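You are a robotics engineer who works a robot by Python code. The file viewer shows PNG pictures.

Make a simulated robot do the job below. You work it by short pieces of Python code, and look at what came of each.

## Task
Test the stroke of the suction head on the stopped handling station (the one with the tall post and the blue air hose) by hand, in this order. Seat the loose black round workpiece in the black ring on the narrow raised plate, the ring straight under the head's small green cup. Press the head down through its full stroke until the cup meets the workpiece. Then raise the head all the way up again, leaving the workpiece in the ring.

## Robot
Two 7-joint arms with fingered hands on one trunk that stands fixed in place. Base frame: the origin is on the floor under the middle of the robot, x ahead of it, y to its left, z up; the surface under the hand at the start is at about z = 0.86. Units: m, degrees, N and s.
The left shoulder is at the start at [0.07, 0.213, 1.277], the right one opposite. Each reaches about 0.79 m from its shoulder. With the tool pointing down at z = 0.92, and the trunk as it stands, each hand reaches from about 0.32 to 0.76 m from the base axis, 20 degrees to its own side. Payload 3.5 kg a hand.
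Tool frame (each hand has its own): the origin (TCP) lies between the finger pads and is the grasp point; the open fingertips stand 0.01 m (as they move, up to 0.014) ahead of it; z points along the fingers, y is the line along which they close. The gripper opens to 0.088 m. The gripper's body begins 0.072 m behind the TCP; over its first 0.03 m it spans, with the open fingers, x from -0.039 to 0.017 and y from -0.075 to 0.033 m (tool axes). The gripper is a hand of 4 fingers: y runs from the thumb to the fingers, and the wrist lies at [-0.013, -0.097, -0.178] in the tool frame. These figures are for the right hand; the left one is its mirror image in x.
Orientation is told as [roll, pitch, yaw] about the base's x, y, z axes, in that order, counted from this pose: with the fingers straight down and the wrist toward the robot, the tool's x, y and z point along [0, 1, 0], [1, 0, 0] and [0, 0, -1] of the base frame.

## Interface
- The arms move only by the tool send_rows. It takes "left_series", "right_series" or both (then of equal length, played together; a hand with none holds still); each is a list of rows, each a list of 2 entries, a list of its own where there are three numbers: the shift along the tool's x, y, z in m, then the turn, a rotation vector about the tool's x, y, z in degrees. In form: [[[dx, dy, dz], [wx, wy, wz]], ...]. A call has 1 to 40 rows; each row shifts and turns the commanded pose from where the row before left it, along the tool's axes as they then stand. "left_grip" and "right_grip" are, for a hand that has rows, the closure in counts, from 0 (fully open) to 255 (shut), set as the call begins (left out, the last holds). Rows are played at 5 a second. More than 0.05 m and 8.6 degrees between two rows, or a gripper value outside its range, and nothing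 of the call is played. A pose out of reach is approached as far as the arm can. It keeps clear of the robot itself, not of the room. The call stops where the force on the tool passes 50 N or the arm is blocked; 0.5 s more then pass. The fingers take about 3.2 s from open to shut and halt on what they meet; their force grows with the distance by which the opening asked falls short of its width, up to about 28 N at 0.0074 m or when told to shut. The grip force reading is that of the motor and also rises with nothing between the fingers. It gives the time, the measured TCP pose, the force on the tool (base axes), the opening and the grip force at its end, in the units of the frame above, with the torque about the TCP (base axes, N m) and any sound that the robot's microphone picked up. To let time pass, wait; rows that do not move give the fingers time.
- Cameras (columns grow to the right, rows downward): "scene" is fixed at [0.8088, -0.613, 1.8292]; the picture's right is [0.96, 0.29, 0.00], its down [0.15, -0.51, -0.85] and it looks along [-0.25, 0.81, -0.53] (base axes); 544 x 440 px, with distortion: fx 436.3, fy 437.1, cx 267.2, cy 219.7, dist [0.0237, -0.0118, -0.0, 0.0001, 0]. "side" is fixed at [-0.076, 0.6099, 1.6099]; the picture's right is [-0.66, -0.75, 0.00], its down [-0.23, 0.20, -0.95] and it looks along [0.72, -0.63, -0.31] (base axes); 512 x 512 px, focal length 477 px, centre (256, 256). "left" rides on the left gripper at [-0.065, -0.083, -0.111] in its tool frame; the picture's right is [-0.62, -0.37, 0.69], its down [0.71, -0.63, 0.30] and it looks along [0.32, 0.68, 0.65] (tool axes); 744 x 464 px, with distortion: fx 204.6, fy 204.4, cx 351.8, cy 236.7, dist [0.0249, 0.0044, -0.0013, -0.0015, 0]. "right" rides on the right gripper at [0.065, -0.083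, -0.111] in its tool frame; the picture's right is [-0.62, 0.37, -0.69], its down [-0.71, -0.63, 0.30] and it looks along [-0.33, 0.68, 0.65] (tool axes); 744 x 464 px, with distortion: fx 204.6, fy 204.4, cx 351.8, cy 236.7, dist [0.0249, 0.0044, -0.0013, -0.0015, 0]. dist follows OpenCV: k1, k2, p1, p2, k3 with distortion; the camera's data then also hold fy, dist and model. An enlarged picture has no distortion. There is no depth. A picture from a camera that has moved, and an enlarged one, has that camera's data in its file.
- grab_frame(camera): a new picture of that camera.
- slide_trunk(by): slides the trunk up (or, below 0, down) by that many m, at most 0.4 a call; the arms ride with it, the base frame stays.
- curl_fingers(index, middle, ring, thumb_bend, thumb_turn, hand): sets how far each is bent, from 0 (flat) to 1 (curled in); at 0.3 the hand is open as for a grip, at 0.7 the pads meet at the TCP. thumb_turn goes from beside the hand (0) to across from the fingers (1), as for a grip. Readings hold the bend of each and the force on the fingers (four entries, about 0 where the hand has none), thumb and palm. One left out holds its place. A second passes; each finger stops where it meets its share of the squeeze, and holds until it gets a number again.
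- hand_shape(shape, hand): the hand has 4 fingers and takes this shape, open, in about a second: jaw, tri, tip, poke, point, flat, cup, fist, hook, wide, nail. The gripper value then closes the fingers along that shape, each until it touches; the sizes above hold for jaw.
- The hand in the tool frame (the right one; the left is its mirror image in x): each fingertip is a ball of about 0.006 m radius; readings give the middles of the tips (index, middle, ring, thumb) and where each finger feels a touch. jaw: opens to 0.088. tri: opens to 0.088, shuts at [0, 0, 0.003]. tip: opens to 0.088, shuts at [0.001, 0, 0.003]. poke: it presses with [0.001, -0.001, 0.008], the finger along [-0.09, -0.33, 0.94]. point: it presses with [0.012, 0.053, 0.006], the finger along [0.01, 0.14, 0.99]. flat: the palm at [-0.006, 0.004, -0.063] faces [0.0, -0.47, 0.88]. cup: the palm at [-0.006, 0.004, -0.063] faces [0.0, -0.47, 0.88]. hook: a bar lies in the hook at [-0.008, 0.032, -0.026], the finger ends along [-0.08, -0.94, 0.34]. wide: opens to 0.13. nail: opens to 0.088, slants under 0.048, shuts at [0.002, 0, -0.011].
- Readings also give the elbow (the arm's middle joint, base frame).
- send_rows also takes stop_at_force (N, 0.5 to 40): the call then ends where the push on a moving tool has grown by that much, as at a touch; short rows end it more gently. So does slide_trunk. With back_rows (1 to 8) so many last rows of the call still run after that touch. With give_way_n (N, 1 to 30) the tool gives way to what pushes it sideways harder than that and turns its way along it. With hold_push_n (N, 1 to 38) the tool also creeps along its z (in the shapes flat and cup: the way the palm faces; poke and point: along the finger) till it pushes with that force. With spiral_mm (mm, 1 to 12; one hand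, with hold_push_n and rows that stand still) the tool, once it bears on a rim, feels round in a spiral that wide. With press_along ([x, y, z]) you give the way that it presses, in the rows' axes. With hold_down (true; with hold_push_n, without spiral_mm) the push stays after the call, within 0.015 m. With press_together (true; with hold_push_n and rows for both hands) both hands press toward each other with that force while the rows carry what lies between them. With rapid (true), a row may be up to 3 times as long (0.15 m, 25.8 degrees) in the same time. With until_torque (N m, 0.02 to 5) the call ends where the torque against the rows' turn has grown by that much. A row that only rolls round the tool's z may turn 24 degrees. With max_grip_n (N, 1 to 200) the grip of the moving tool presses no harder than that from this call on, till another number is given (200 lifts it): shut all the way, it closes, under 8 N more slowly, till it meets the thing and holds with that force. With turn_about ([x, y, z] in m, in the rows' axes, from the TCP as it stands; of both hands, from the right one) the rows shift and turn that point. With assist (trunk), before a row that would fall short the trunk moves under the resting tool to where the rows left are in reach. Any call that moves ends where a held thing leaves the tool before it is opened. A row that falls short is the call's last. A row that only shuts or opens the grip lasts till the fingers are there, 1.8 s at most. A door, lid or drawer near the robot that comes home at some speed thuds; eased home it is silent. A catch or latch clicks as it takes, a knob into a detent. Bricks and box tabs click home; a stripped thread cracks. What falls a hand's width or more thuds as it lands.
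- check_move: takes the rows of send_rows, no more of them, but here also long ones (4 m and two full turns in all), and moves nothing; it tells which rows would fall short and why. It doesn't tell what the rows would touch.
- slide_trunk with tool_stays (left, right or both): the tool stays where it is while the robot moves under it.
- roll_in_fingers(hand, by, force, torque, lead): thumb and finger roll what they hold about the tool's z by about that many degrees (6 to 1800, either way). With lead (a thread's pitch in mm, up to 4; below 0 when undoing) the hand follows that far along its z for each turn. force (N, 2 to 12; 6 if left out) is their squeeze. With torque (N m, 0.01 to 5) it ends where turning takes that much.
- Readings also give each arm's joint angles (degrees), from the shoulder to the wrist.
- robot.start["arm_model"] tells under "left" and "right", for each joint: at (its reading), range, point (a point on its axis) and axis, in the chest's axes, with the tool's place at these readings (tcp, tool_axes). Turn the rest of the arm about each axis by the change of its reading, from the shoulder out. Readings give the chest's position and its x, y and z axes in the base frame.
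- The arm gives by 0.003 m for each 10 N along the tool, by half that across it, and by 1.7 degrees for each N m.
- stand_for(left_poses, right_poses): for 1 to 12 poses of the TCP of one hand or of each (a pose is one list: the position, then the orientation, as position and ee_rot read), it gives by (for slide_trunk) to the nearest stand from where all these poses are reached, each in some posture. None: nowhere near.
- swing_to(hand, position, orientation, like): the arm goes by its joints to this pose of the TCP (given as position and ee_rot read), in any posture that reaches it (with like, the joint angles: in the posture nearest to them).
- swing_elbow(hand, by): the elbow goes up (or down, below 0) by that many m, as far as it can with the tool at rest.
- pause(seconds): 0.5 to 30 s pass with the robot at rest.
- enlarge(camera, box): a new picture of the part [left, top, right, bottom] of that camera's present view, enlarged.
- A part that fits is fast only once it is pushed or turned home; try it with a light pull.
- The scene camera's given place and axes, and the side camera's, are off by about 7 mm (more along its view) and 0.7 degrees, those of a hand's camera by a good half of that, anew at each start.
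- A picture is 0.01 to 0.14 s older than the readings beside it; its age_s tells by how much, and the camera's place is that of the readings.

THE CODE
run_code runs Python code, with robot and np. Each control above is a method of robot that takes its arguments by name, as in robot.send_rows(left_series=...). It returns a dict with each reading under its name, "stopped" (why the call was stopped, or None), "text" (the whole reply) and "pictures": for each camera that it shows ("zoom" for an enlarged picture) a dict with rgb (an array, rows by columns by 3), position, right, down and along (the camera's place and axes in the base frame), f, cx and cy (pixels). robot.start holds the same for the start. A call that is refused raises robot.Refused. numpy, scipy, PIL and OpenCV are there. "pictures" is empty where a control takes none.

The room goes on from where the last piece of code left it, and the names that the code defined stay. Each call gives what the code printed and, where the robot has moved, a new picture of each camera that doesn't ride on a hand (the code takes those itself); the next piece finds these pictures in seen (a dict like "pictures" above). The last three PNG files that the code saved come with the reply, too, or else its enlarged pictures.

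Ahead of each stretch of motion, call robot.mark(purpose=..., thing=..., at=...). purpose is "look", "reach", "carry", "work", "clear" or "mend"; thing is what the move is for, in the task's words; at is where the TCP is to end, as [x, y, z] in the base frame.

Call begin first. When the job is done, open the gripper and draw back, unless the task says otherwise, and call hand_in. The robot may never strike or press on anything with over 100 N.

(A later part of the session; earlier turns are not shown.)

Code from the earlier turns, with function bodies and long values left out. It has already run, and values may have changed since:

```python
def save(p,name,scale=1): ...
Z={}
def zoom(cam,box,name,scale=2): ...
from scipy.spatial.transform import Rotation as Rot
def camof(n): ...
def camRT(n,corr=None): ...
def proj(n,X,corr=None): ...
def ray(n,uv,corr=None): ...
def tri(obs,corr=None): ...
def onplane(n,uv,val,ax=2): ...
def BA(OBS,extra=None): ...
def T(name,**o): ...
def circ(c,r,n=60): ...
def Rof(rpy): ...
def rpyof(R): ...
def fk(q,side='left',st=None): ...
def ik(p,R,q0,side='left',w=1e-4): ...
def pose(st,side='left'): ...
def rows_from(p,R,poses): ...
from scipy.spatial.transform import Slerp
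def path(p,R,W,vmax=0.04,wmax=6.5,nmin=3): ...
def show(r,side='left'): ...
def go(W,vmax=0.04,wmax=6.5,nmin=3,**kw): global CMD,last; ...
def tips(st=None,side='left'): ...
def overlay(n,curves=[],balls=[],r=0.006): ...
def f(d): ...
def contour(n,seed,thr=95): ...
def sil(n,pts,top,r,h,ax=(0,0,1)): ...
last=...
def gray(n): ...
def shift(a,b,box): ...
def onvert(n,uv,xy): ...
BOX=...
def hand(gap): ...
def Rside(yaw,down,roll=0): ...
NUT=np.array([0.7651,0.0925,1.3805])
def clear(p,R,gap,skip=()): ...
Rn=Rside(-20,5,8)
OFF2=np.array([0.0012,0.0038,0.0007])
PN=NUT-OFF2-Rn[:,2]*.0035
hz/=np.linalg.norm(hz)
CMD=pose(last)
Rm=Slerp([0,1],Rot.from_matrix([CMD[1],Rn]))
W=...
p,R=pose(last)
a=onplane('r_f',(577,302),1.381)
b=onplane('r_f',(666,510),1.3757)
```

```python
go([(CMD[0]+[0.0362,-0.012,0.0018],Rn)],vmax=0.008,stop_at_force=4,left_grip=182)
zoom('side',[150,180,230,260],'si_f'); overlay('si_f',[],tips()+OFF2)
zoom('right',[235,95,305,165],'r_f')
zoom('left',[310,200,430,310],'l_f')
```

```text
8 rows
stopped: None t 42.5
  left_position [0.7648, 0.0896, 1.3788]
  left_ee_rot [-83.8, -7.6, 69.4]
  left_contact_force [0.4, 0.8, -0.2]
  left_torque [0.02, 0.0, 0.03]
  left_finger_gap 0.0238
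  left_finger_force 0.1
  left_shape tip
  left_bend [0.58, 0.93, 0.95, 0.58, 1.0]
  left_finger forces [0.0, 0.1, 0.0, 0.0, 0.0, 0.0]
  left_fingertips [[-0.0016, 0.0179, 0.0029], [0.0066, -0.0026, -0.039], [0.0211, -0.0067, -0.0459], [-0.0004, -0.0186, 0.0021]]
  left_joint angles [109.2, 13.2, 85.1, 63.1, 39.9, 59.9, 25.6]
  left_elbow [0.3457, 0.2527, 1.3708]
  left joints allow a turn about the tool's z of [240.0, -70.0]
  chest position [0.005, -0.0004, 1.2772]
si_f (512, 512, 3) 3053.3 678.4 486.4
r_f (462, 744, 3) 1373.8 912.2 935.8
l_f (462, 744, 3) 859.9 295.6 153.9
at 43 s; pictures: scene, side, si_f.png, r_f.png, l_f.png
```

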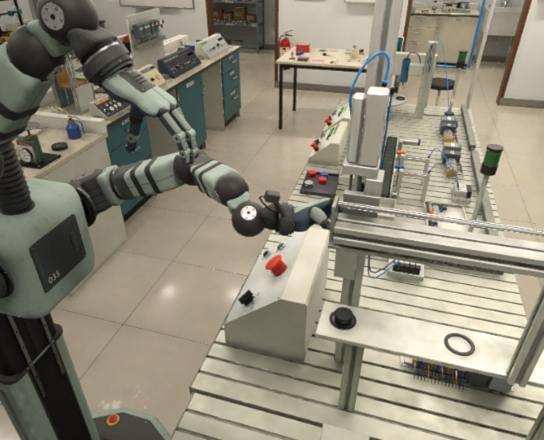

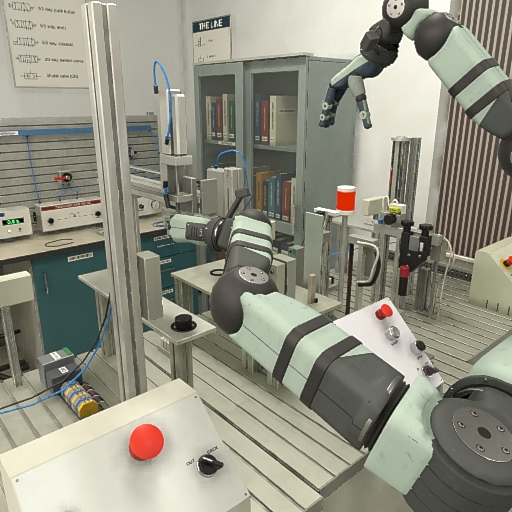

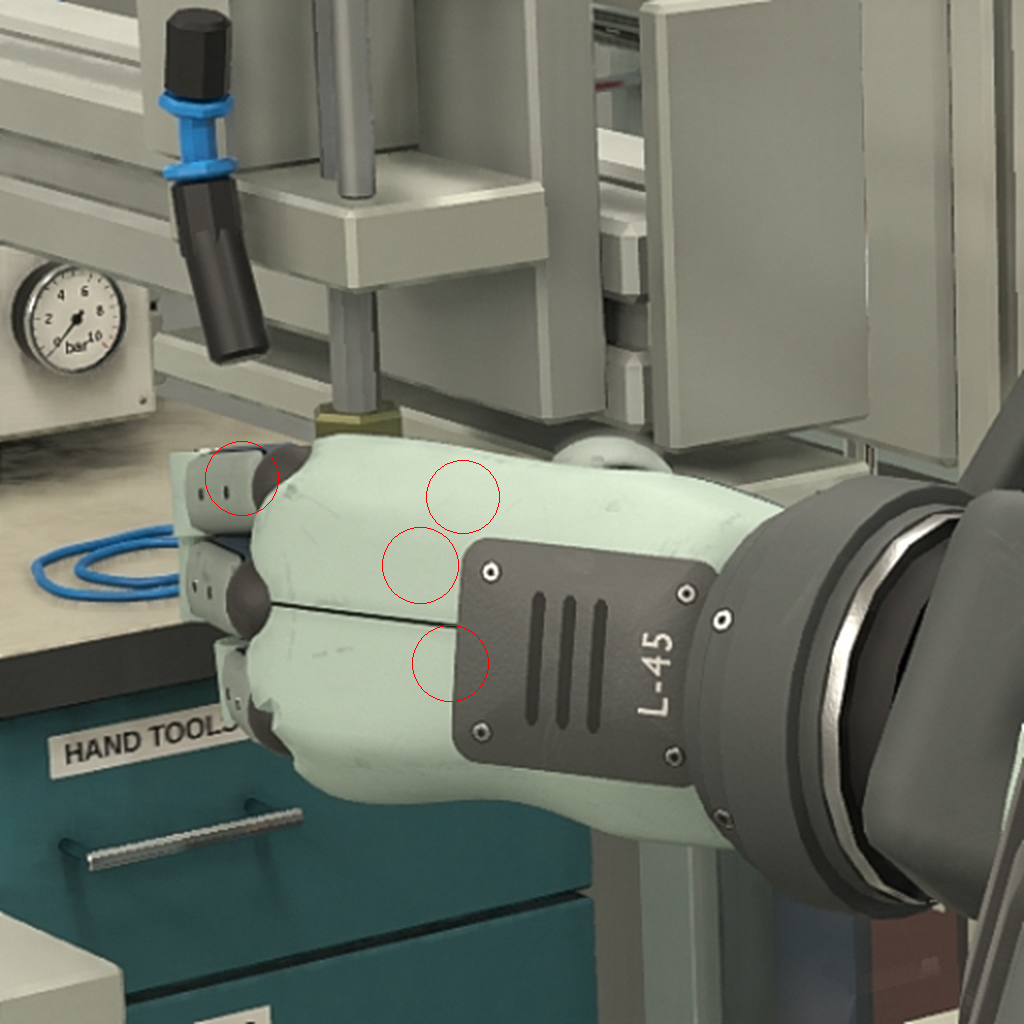

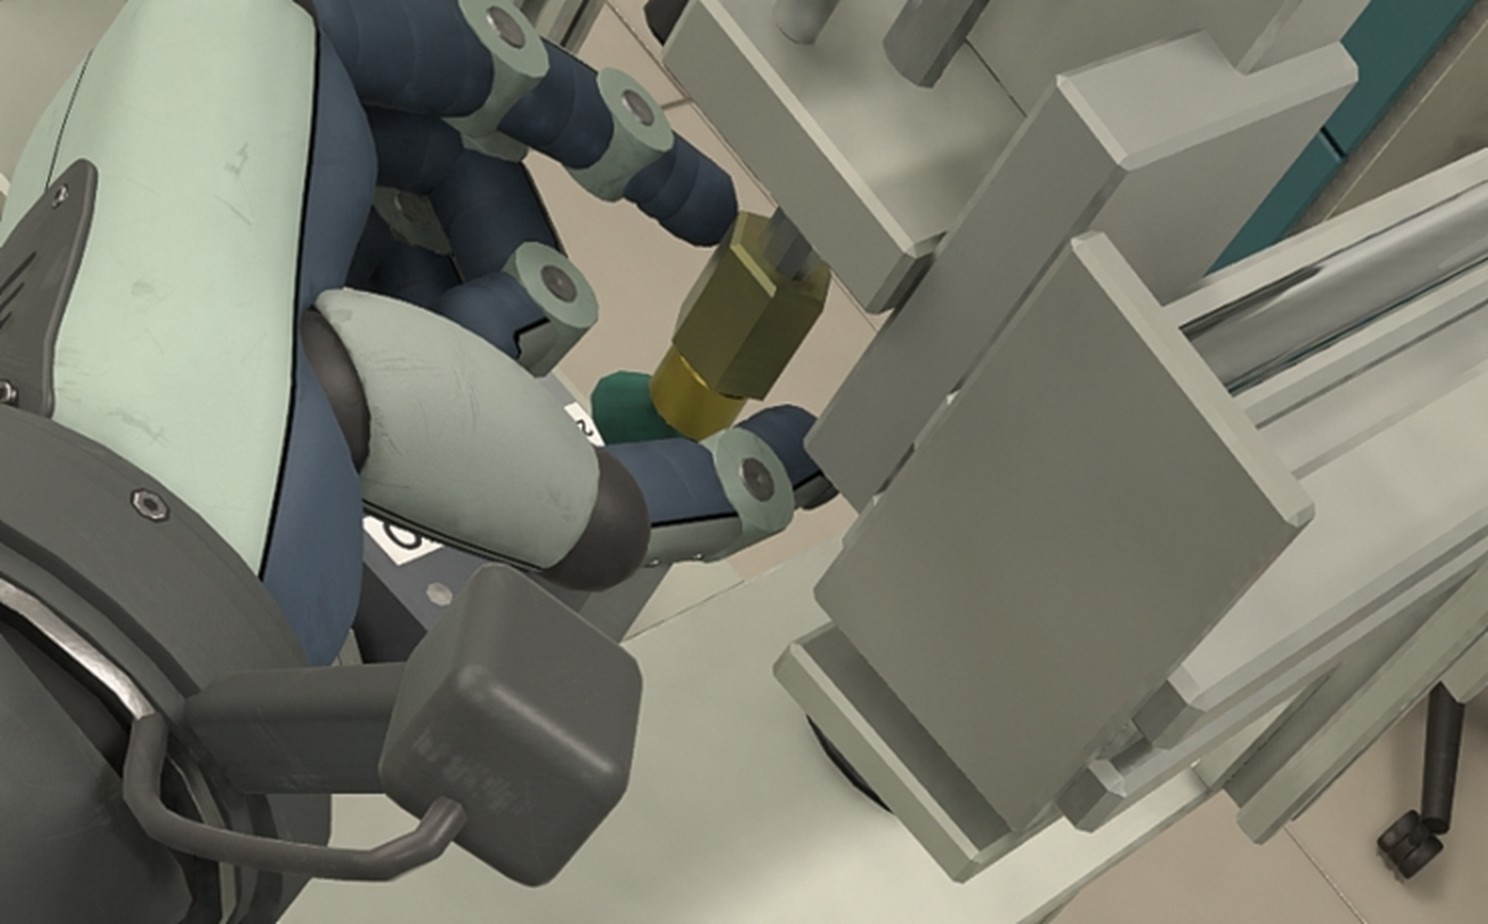

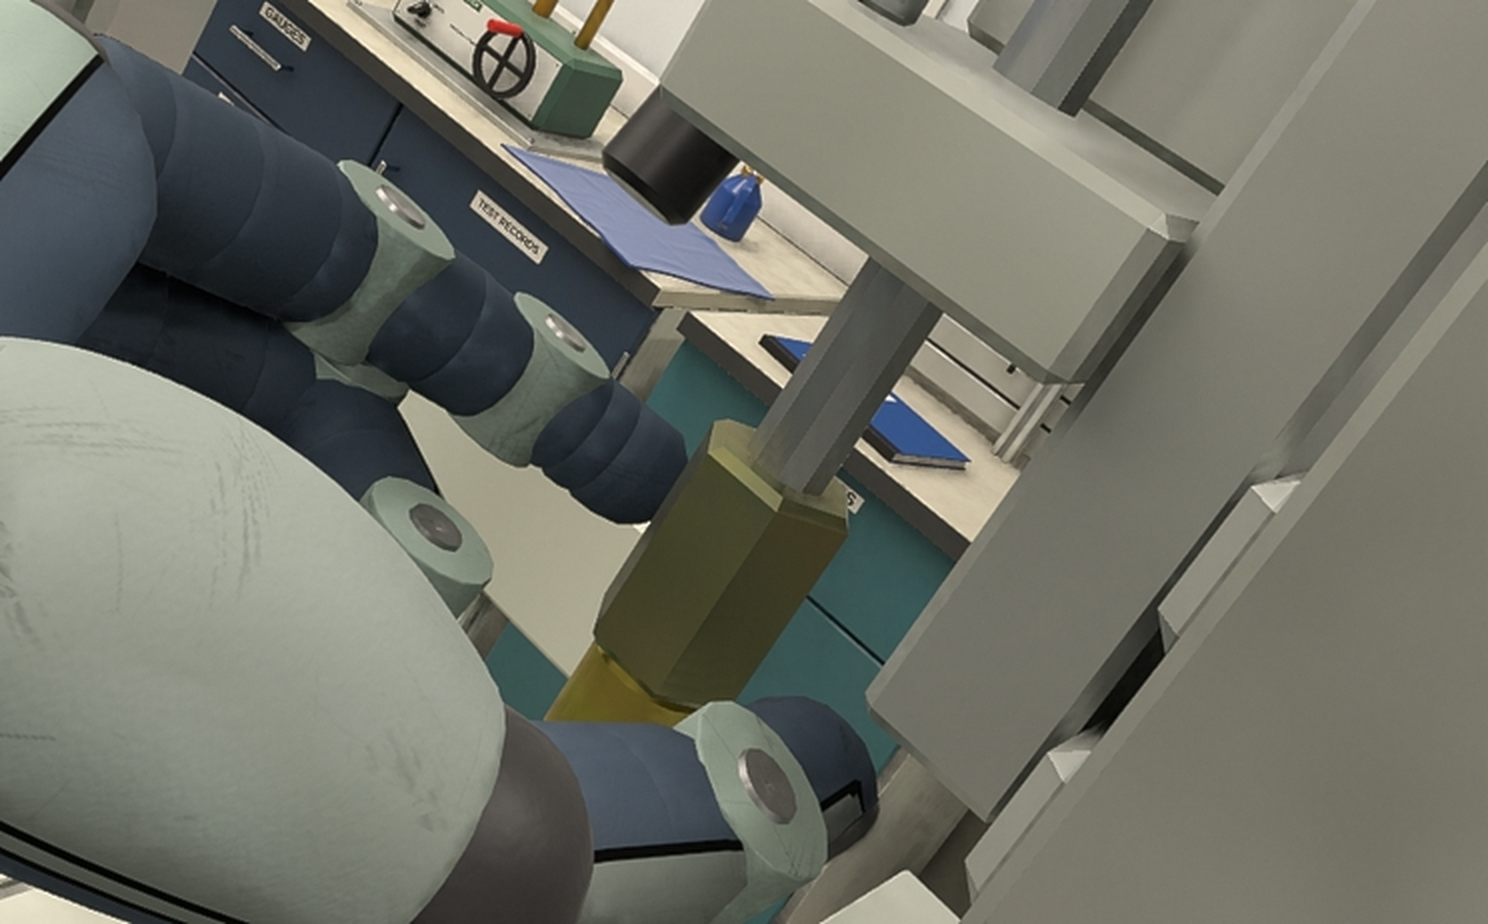

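```python
last=robot.send_rows(left_series=[[[0,0,0],[0,0,0]]],left_grip=255,max_grip_n=20); show(last)
zoom('left',[310,200,430,310],'l_g')
assert last['left_finger forces'][0]>5 and last['left_finger forces'][4]>5
TOP=CMD[0].copy(); ztop=last['left_position'][2]
robot.mark(purpose='work',thing='suction head, pressed down to the workpiece',at=[0.764,0.0896,1.179])
go([(TOP-[0,0,0.03],Rn)],vmax=0.005,stop_at_force=12)
zoom('side',[140,160,240,260],'si_e')
zoom('left',[310,200,430,310],'l_f')
```

```text
stopped: None t 44.0
  left_position [0.7646, 0.0897, 1.3789]
  left_ee_rot [-83.8, -7.5, 69.3]
  left_contact_force [1.1, 0.6, -0.5]
  left_mean force [-0.13, 0.3, -0.27]
  left_torque [-0.03, 0.02, -0.05]
  left_finger_gap 0.0069
  left_finger_force 20.5
  left_shape tip
  left_bend [0.67, 0.97, 0.98, 0.65, 1.0]
  left_finger forces [19.5, 0.0, 0.0, 0.0, 19.3, 0.1]
  left_fingertips [[-0.0016, 0.0089, 0.0032], [0.0068, -0.0031, -0.0436], [0.0216, -0.0057, -0.0502], [-0.0008, -0.0123, 0.0018]]
  left_touch [[-0.001, 0.0058, 0.0031], None, None, [0.0004, -0.0086, 0.0031]]
  left_joint angles [109.2, 13.2, 85.2, 63.2, 39.9, 59.8, 25.6]
  left_elbow [0.3457, 0.2527, 1.3708]
  left joints allow a turn about the tool's z of [240.0, -70.0]
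  chest position [0.0051, -0.0002, 1.2772]
l_g (462, 744, 3) 859.9 295.6 153.9
10 rows
stopped: None t 46.3
  left_position [0.7633, 0.0918, 1.3478]
  left_ee_rot [-83.8, -7.6, 69.4]
  left_contact_force [1.3, -1.6, 3.1]
  left_torque [0.01, 0.0, -0.01]
  left_finger_gap 0.0069
  left_finger_force 19.9
  left_shape tip
  left_bend [0.67, 1.0, 1.0, 0.65, 1.0]
  left_finger forces [18.9, 0.1, 0.1, 0.0, 19.2, 0.0]
  left_fingertips [[-0.0016, 0.0089, 0.0032], [0.0067, -0.0023, -0.0499], [0.0216, -0.004, -0.0553], [-0.0012, -0.0124, 0.0013]]
  left_touch [[-0.0008, 0.0058, 0.0025], None, None, [0.0002, -0.0088, 0.0033]]
  left_joint angles [107.1, 14.2, 82.4, 66.0, 37.5, 61.8, 27.3]
  left_elbow [0.3519, 0.2574, 1.3601]
  left joints allow a turn about the tool's z of [280.0, -80.0]
  chest position [0.0049, -0.0008, 1.2772]
si_e (512, 512, 3) 2442.7 593.9 491.5
l_f (462, 744, 3) 859.9 295.6 153.9
at 46 s; pictures: scene, side, l_g.png, si_e.png, l_f.png
```

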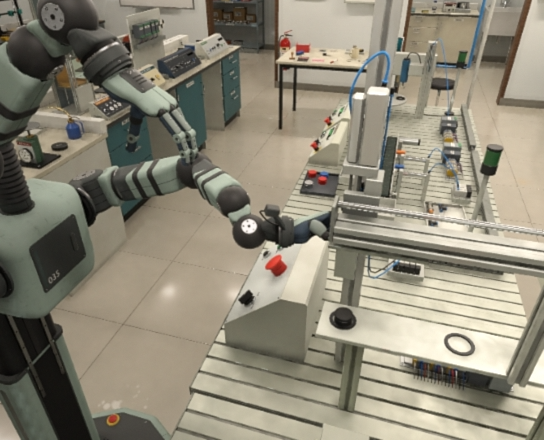

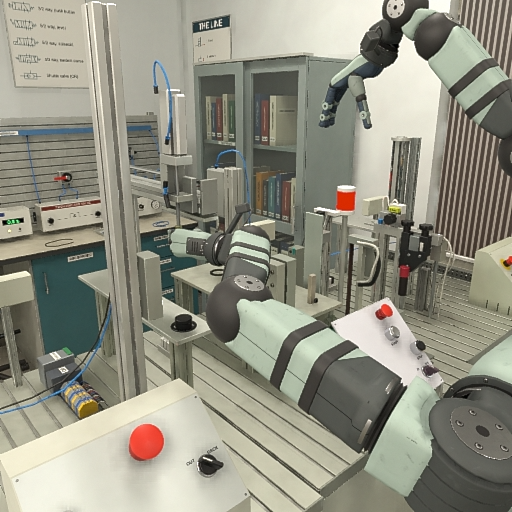

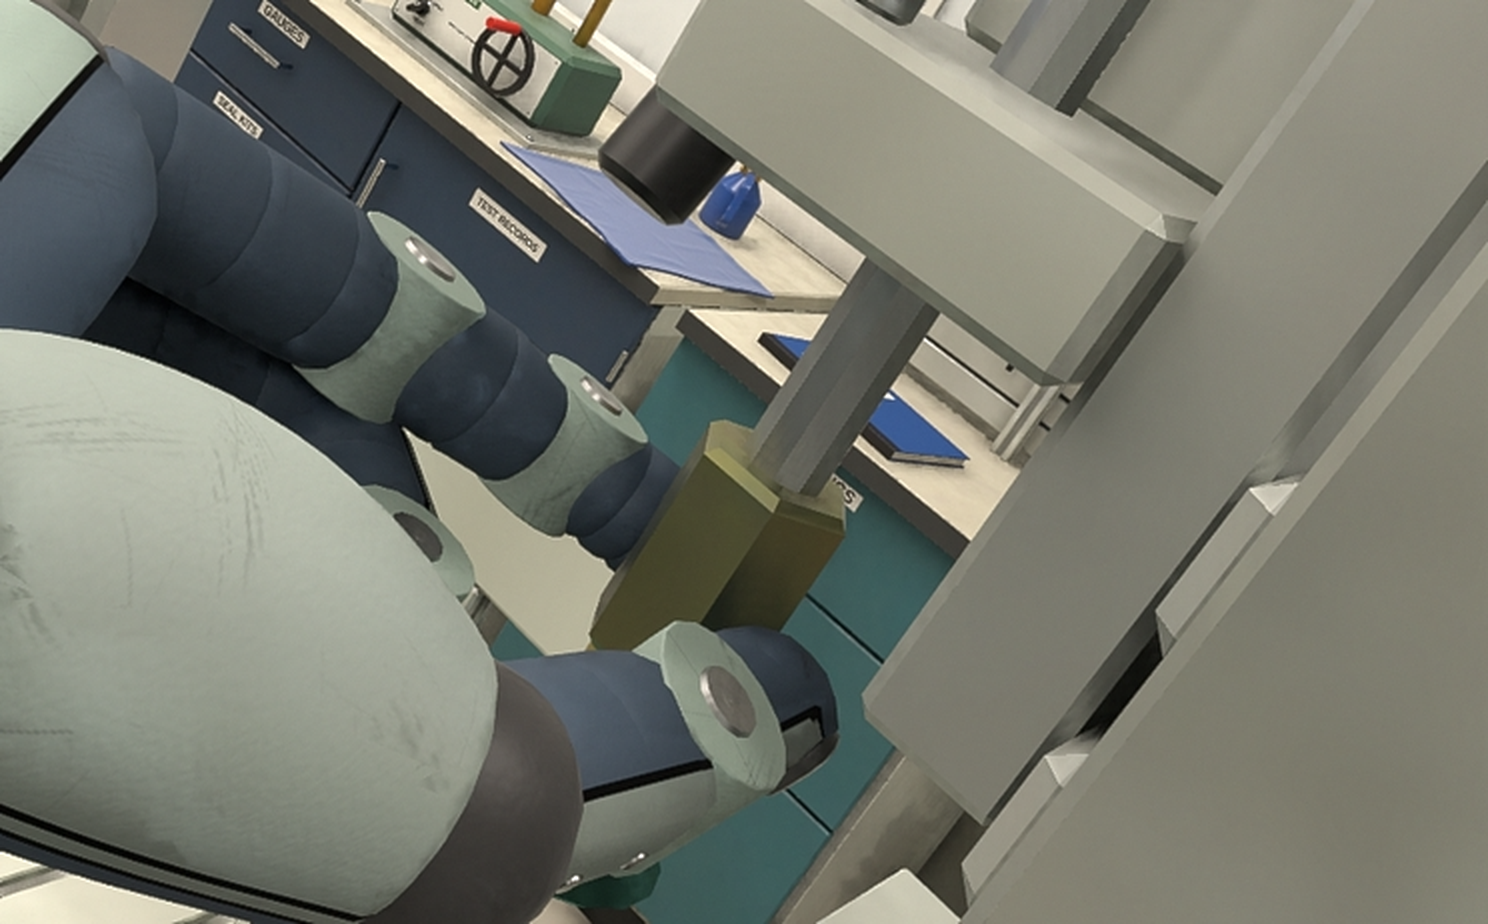

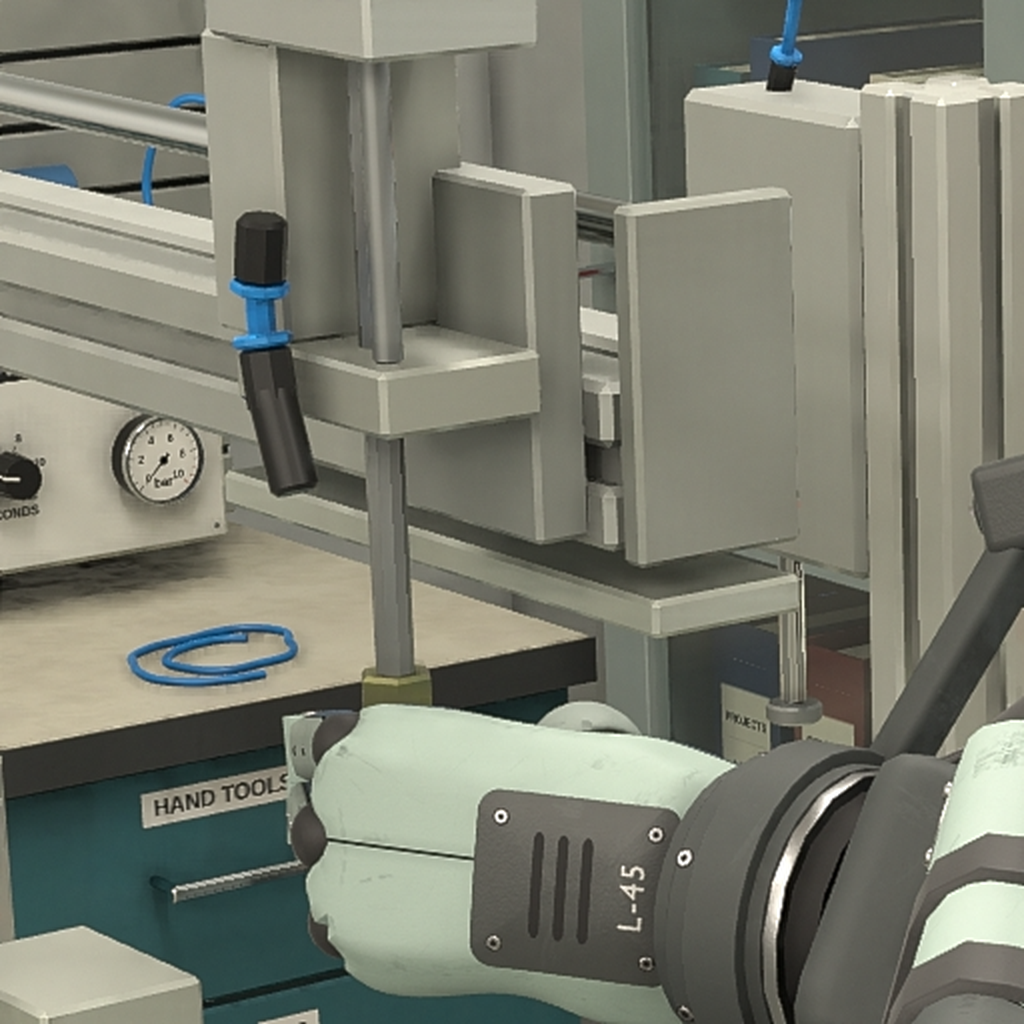

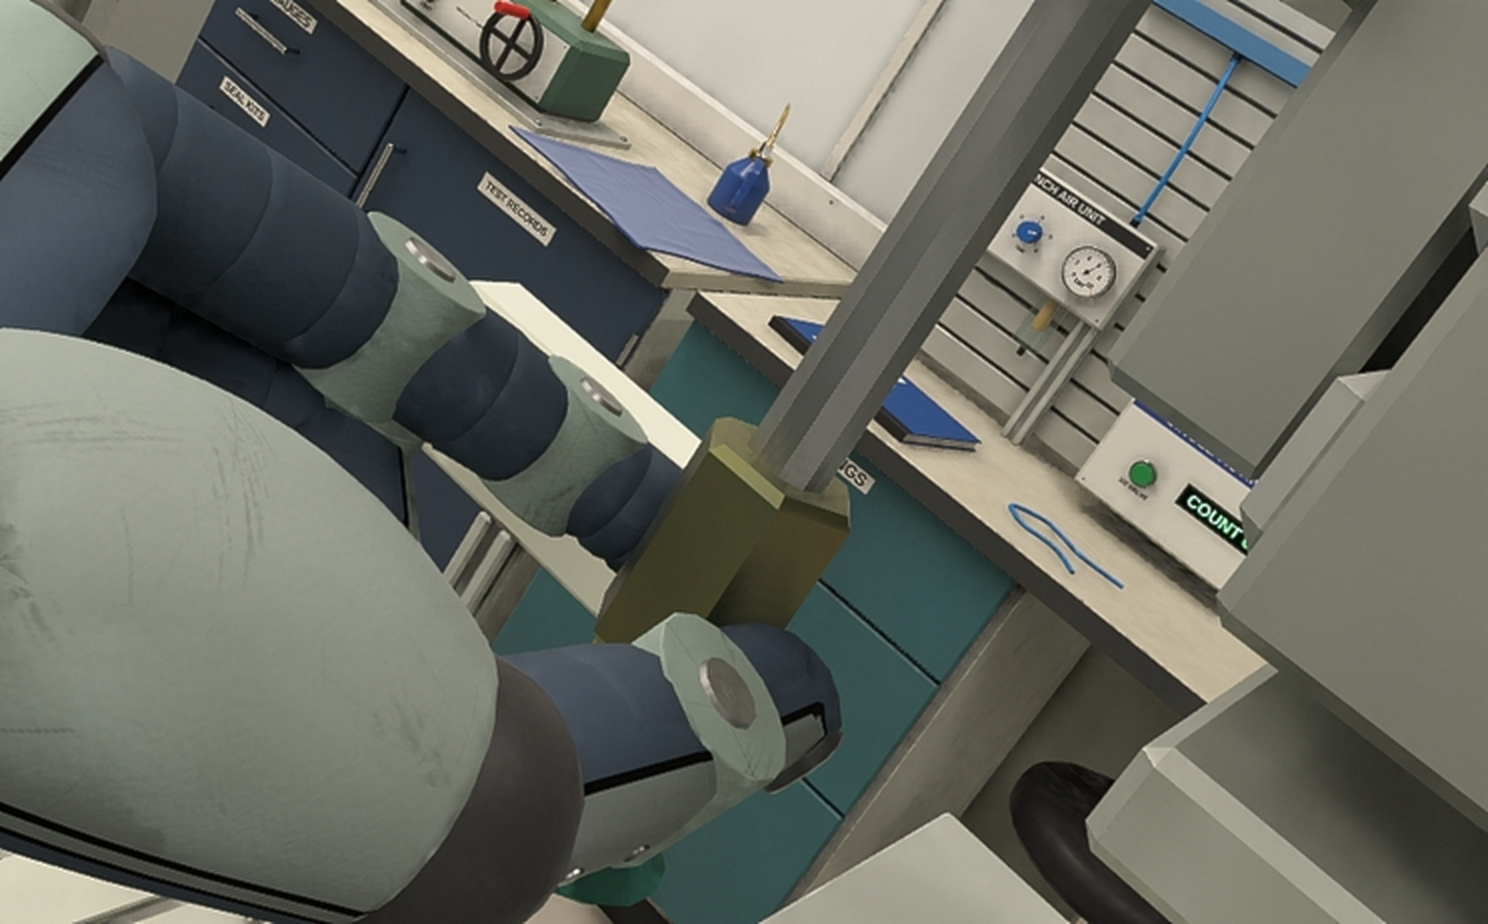

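```python
go([(TOP+[0.0003,-0.001,-0.188],Rn)],vmax=0.005,stop_at_force=10)
zoom('scene',[300,265,385,340],'sc_g')
zoom('side',[135,260,225,350],'si_g')
zoom('left',[290,220,430,350],'l_f')
```

```text
35 rows
stopped: stopped in row 33 (left hand): the force on the tool changed by as much as was asked; the commanded pose now lies on the row's line, as far along as the tool got t 53.4
  left_position [0.7638, 0.091, 1.2003]
  left_ee_rot [-83.5, -7.5, 69.1]
  left_contact_force [6.9, -1.9, -0.6]
  left_torque [-0.06, 0.03, -0.03]
  left_finger_gap 0.0066
  left_finger_force 20.0
  left_shape tip
  left_bend [0.66, 1.0, 1.0, 0.65, 1.0]
  left_finger forces [19.9, 0.1, 0.0, 0.1, 18.4, 0.0]
  left_fingertips [[-0.0011, 0.0092, 0.0037], [0.0067, -0.0023, -0.0499], [0.0216, -0.004, -0.0553], [0.0, -0.0112, 0.0021]]
  left_touch [[-0.0009, 0.0057, 0.0029], None, None, [0.0013, -0.0083, 0.0028]]
  left_joint angles [97.7, 13.2, 66.0, 69.2, 22.9, 67.7, 33.6]
  left_elbow [0.3601, 0.2559, 1.304]
  left joints allow a turn about the tool's z of [230.0, -200.0]
  chest position [0.0069, -0.0007, 1.2771]
sc_g (442, 544, 3) 2579.8 -172.6 -267.1
si_g (512, 512, 3) 2714.1 688.4 -22.8
l_f (462, 744, 3) 730.0 342.6 59.5
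at 53 s; pictures: scene, side, sc_g.png, si_g.png, l_f.png
```

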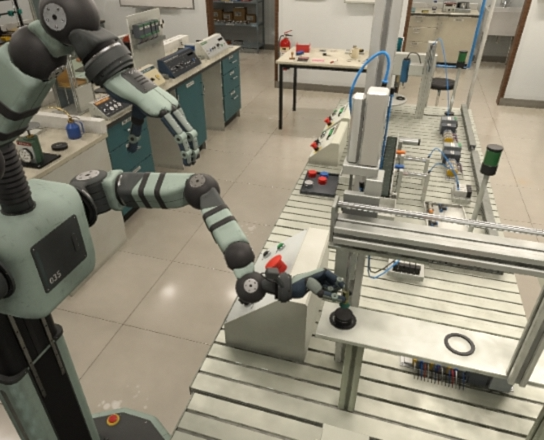

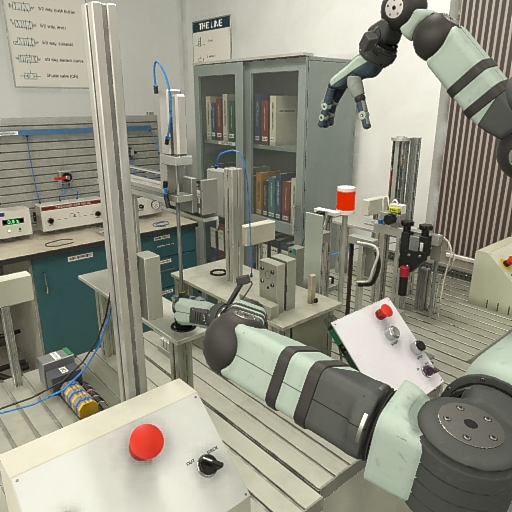

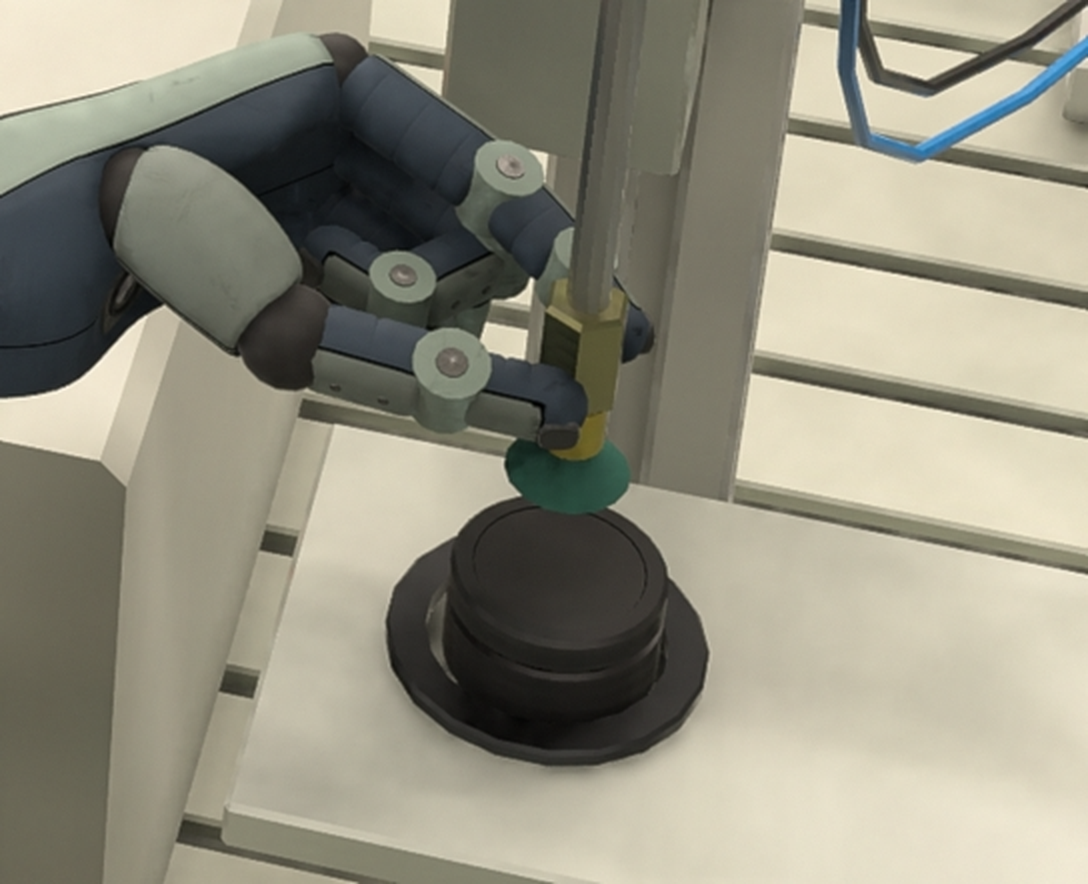

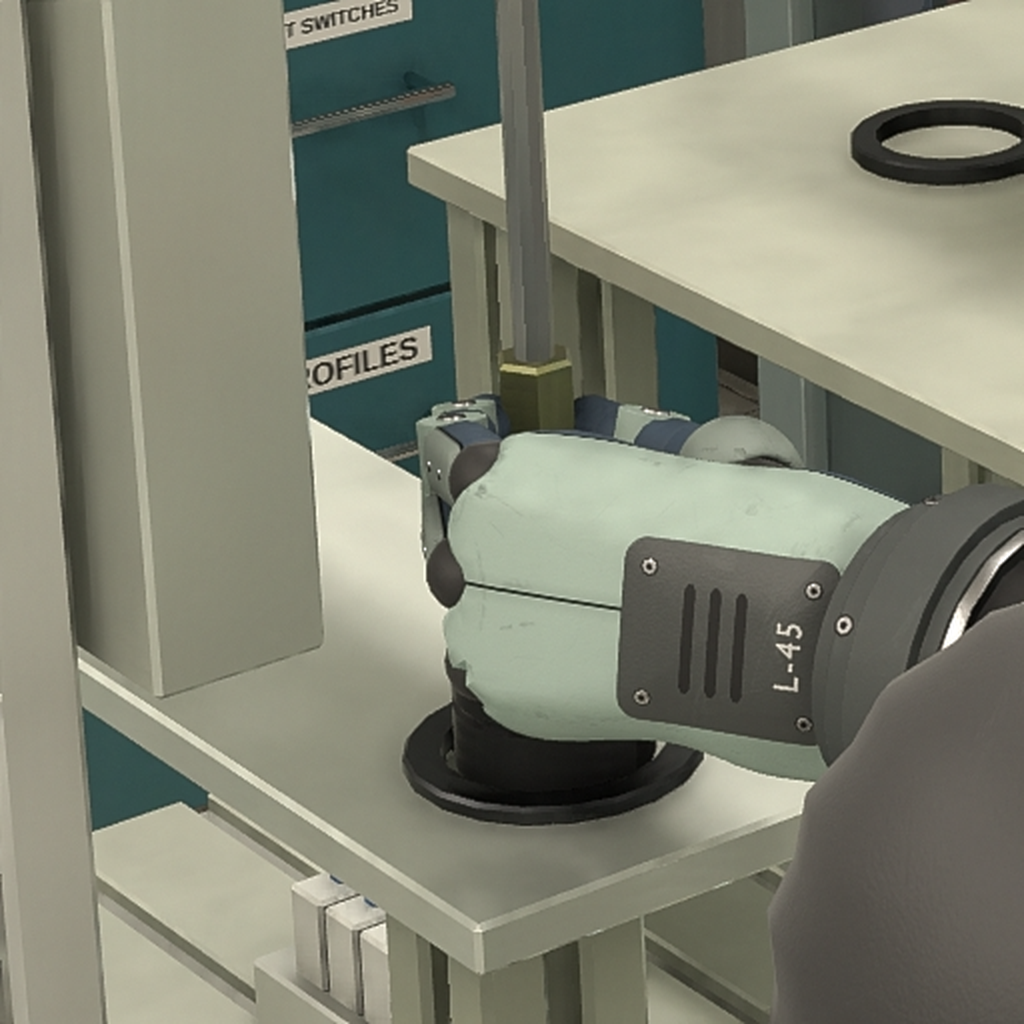

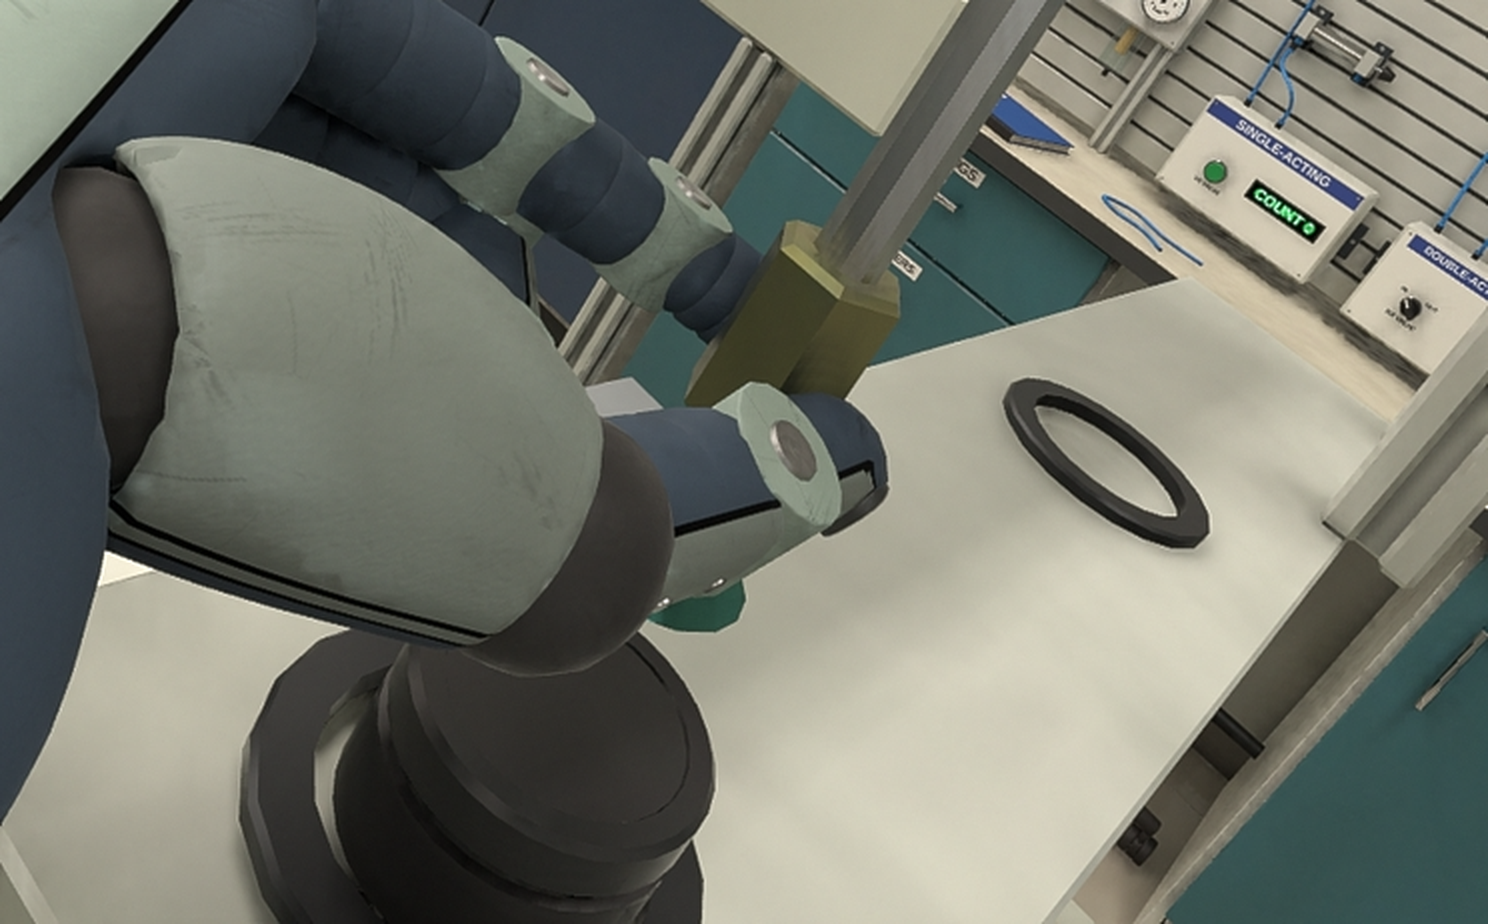

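```python
print('cup',onvert('sc_g',(567,472),(0.7654,0.0924)),'wp top',onvert('sc_g',(559,571),(0.7654,0.0924)))
c=CMD[0].copy()
go([(c+[0.002,-0.0005,-0.006],CMD[1]),(c+[0.0025,-0.0005,-0.028],CMD[1])],vmax=0.002,stop_at_force=12)
zoom('scene',[312,280,374,336],'sc_g')
zoom('side',[135,260,225,350],'si_g')
zoom('left',[290,220,430,350],'l_f')
```

```text
cup [0.7654 0.0924 1.1754] wp top [0.7663 0.0925 1.1509]
18 rows
stopped: None t 57.1
  left_position [0.7632, 0.0917, 1.1763]
  left_ee_rot [-83.9, -7.5, 69.2]
  left_contact_force [1.9, -1.0, 2.8]
  left_torque [-0.03, -0.02, -0.06]
  left_finger_gap 0.0066
  left_finger_force 19.8
  left_shape tip
  left_bend [0.66, 1.0, 1.0, 0.65, 1.0]
  left_finger forces [19.9, 0.0, 0.1, 0.0, 19.4, 0.0]
  left_fingertips [[-0.0011, 0.0092, 0.0037], [0.0067, -0.0023, -0.0499], [0.0216, -0.004, -0.0553], [0.0, -0.0112, 0.0021]]
  left_touch [[-0.0015, 0.0062, 0.0027], None, None, [0.0002, -0.0078, 0.0028]]
  left_joint angles [95.6, 11.4, 62.6, 66.6, 19.6, 67.6, 34.5]
  left_elbow [0.3658, 0.247, 1.2928]
  left joints allow a turn about the tool's z of [230.0, -210.0]
  chest position [0.0043, -0.0004, 1.2775]
sc_g (442, 544, 3) 3450.9 -326.5 -475.0
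si_g (512, 512, 3) 2714.1 688.4 -22.8
l_f (462, 744, 3) 730.0 342.6 59.5
at 57 s; pictures: scene, side, sc_g.png, si_g.png, l_f.png
```

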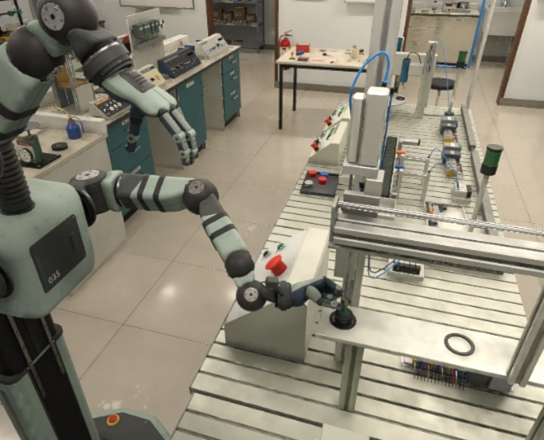

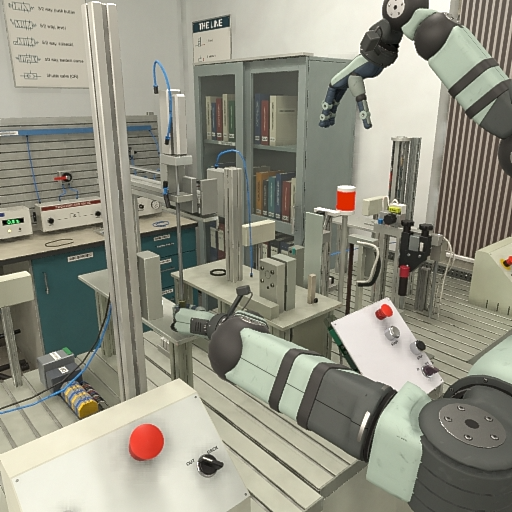

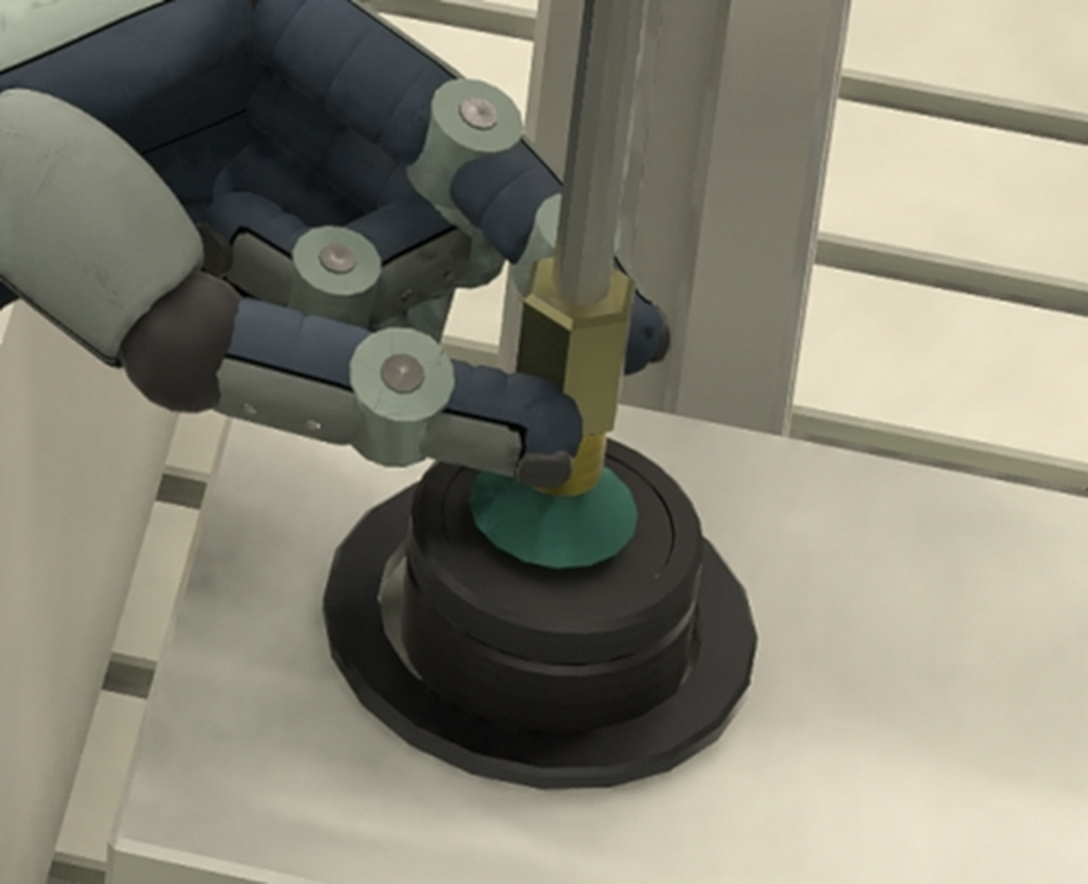

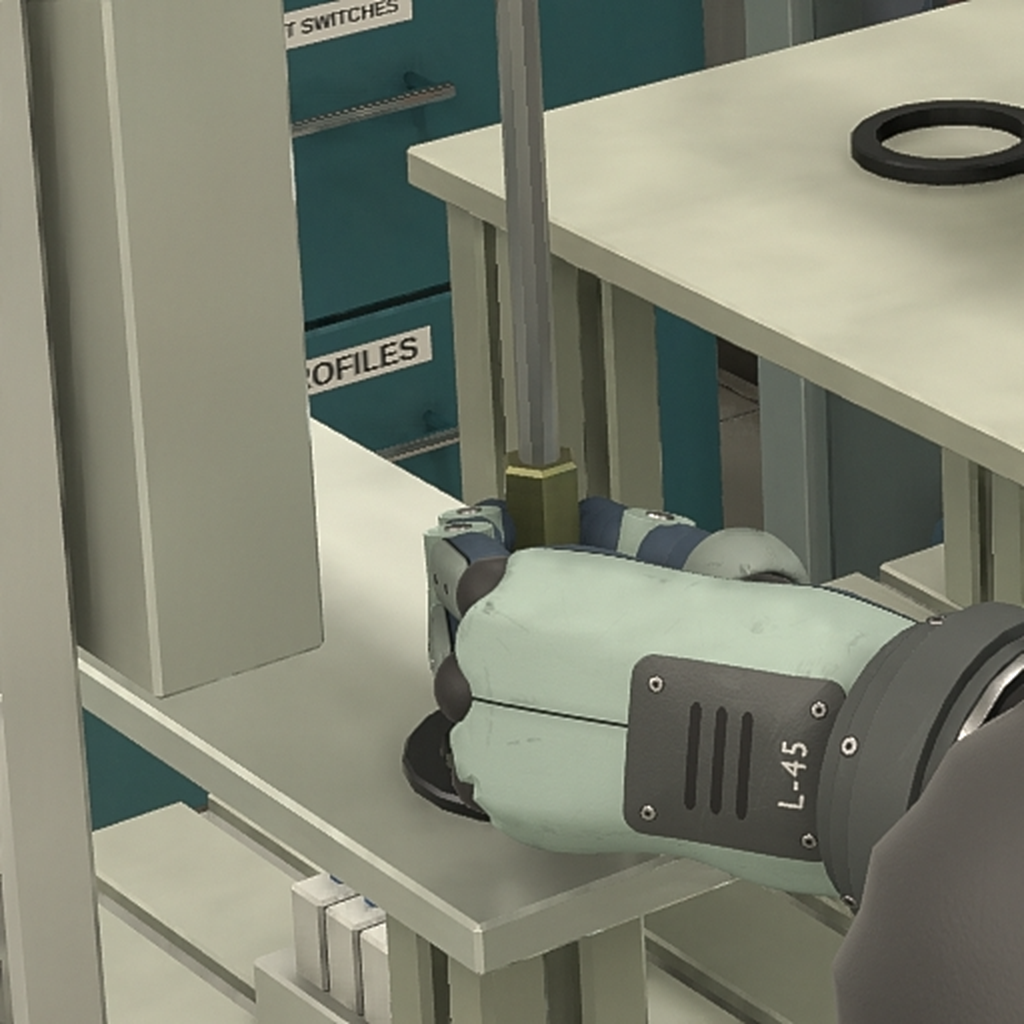

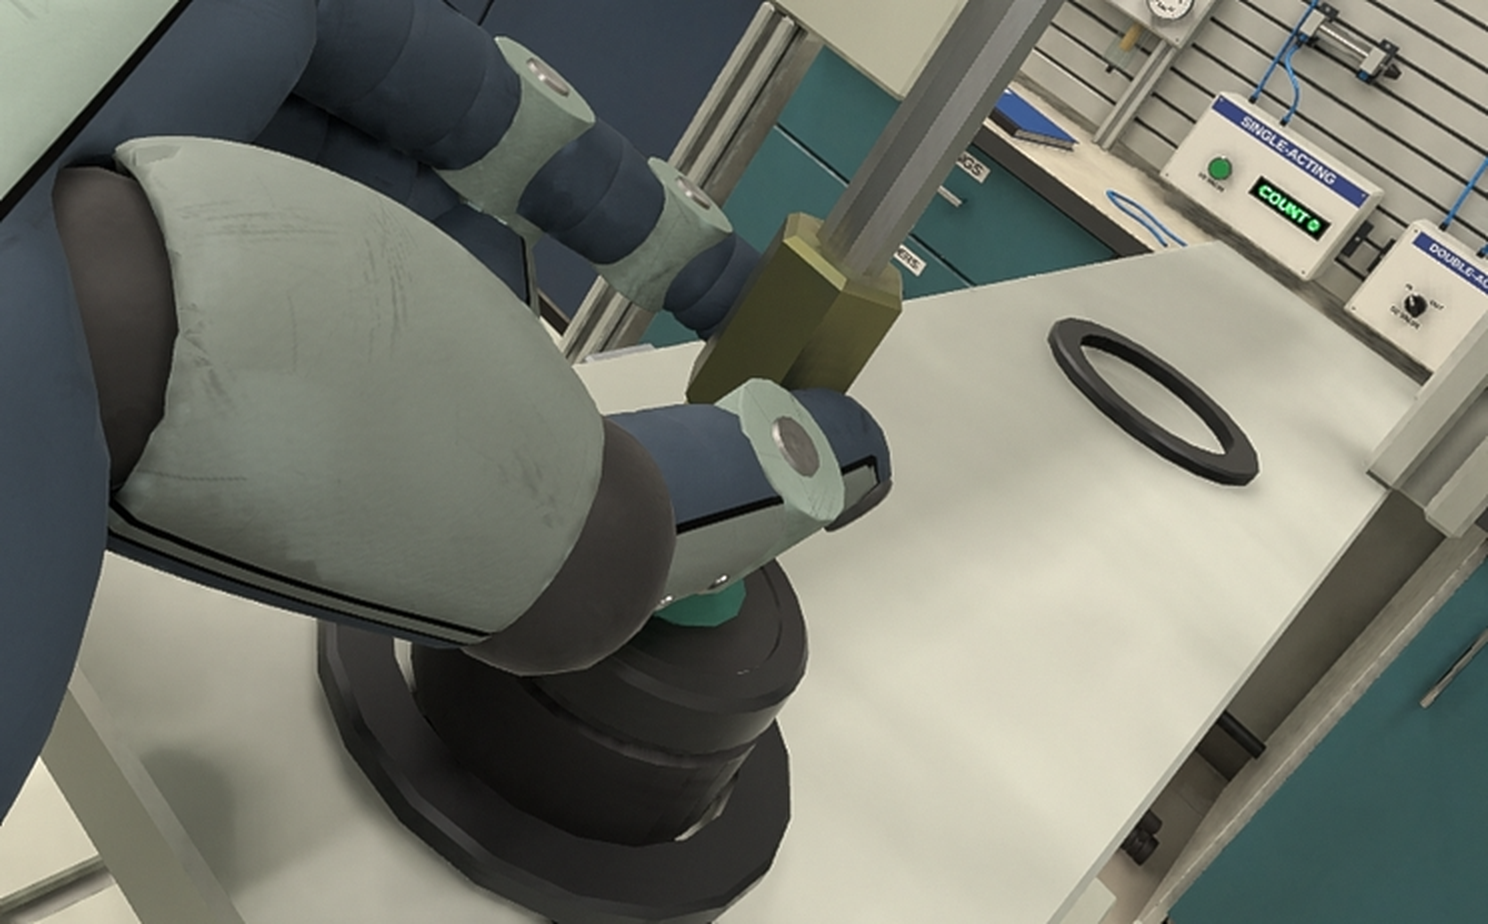

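```python
print('cup',onvert('sc_g',(554,512),(0.7654,0.0924)))
Z['si_g0']=Z['si_g']
go([(CMD[0]+[0.0003,0,-0.009],CMD[1])],vmax=0.001,stop_at_force=8)
zoom('scene',[312,280,374,336],'sc_g')
zoom('side',[135,260,225,350],'si_g')
zoom('left',[290,220,430,350],'l_f')
print(shift('si_g0','si_g',(500,420,585,490)))
```

```text
cup [0.7656 0.0924 1.1538]
13 rows
stopped: stopped in row 9 (left hand): the force on the tool changed by as much as was asked; the commanded pose now lies on the row's line, as far along as the tool got t 59.4
  left_position [0.7632, 0.0916, 1.1758]
  left_ee_rot [-84.2, -7.4, 69.4]
  left_contact_force [1.8, -0.8, 3.9]
  left_torque [-0.04, 0.02, -0.02]
  left_finger_gap 0.0066
  left_finger_force 20.1
  left_shape tip
  left_bend [0.66, 1.0, 1.0, 0.65, 1.0]
  left_finger forces [20.3, 0.0, 0.0, 0.1, 19.6, 0.0]
  left_fingertips [[-0.0011, 0.0092, 0.0037], [0.0067, -0.0023, -0.0499], [0.0216, -0.004, -0.0553], [-0.0011, -0.0105, 0.001]]
  left_touch [[-0.0011, 0.0063, 0.0028], None, None, [0.0004, -0.008, 0.0028]]
  left_joint angles [95.5, 11.2, 62.2, 66.3, 19.1, 67.7, 34.6]
  left_elbow [0.3633, 0.2444, 1.2897]
  left joints allow a turn about the tool's z of [230.0, -210.0]
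  chest position [0.004, -0.0004, 1.2775]
sc_g (442, 544, 3) 3450.9 -326.5 -475.0
si_g (512, 512, 3) 2714.1 688.4 -22.8
l_f (462, 744, 3) 730.0 342.6 59.5
(0.989, array([0.0045, 1.7312]))
at 59 s; pictures: scene, side, sc_g.png, si_g.png, l_f.png
```

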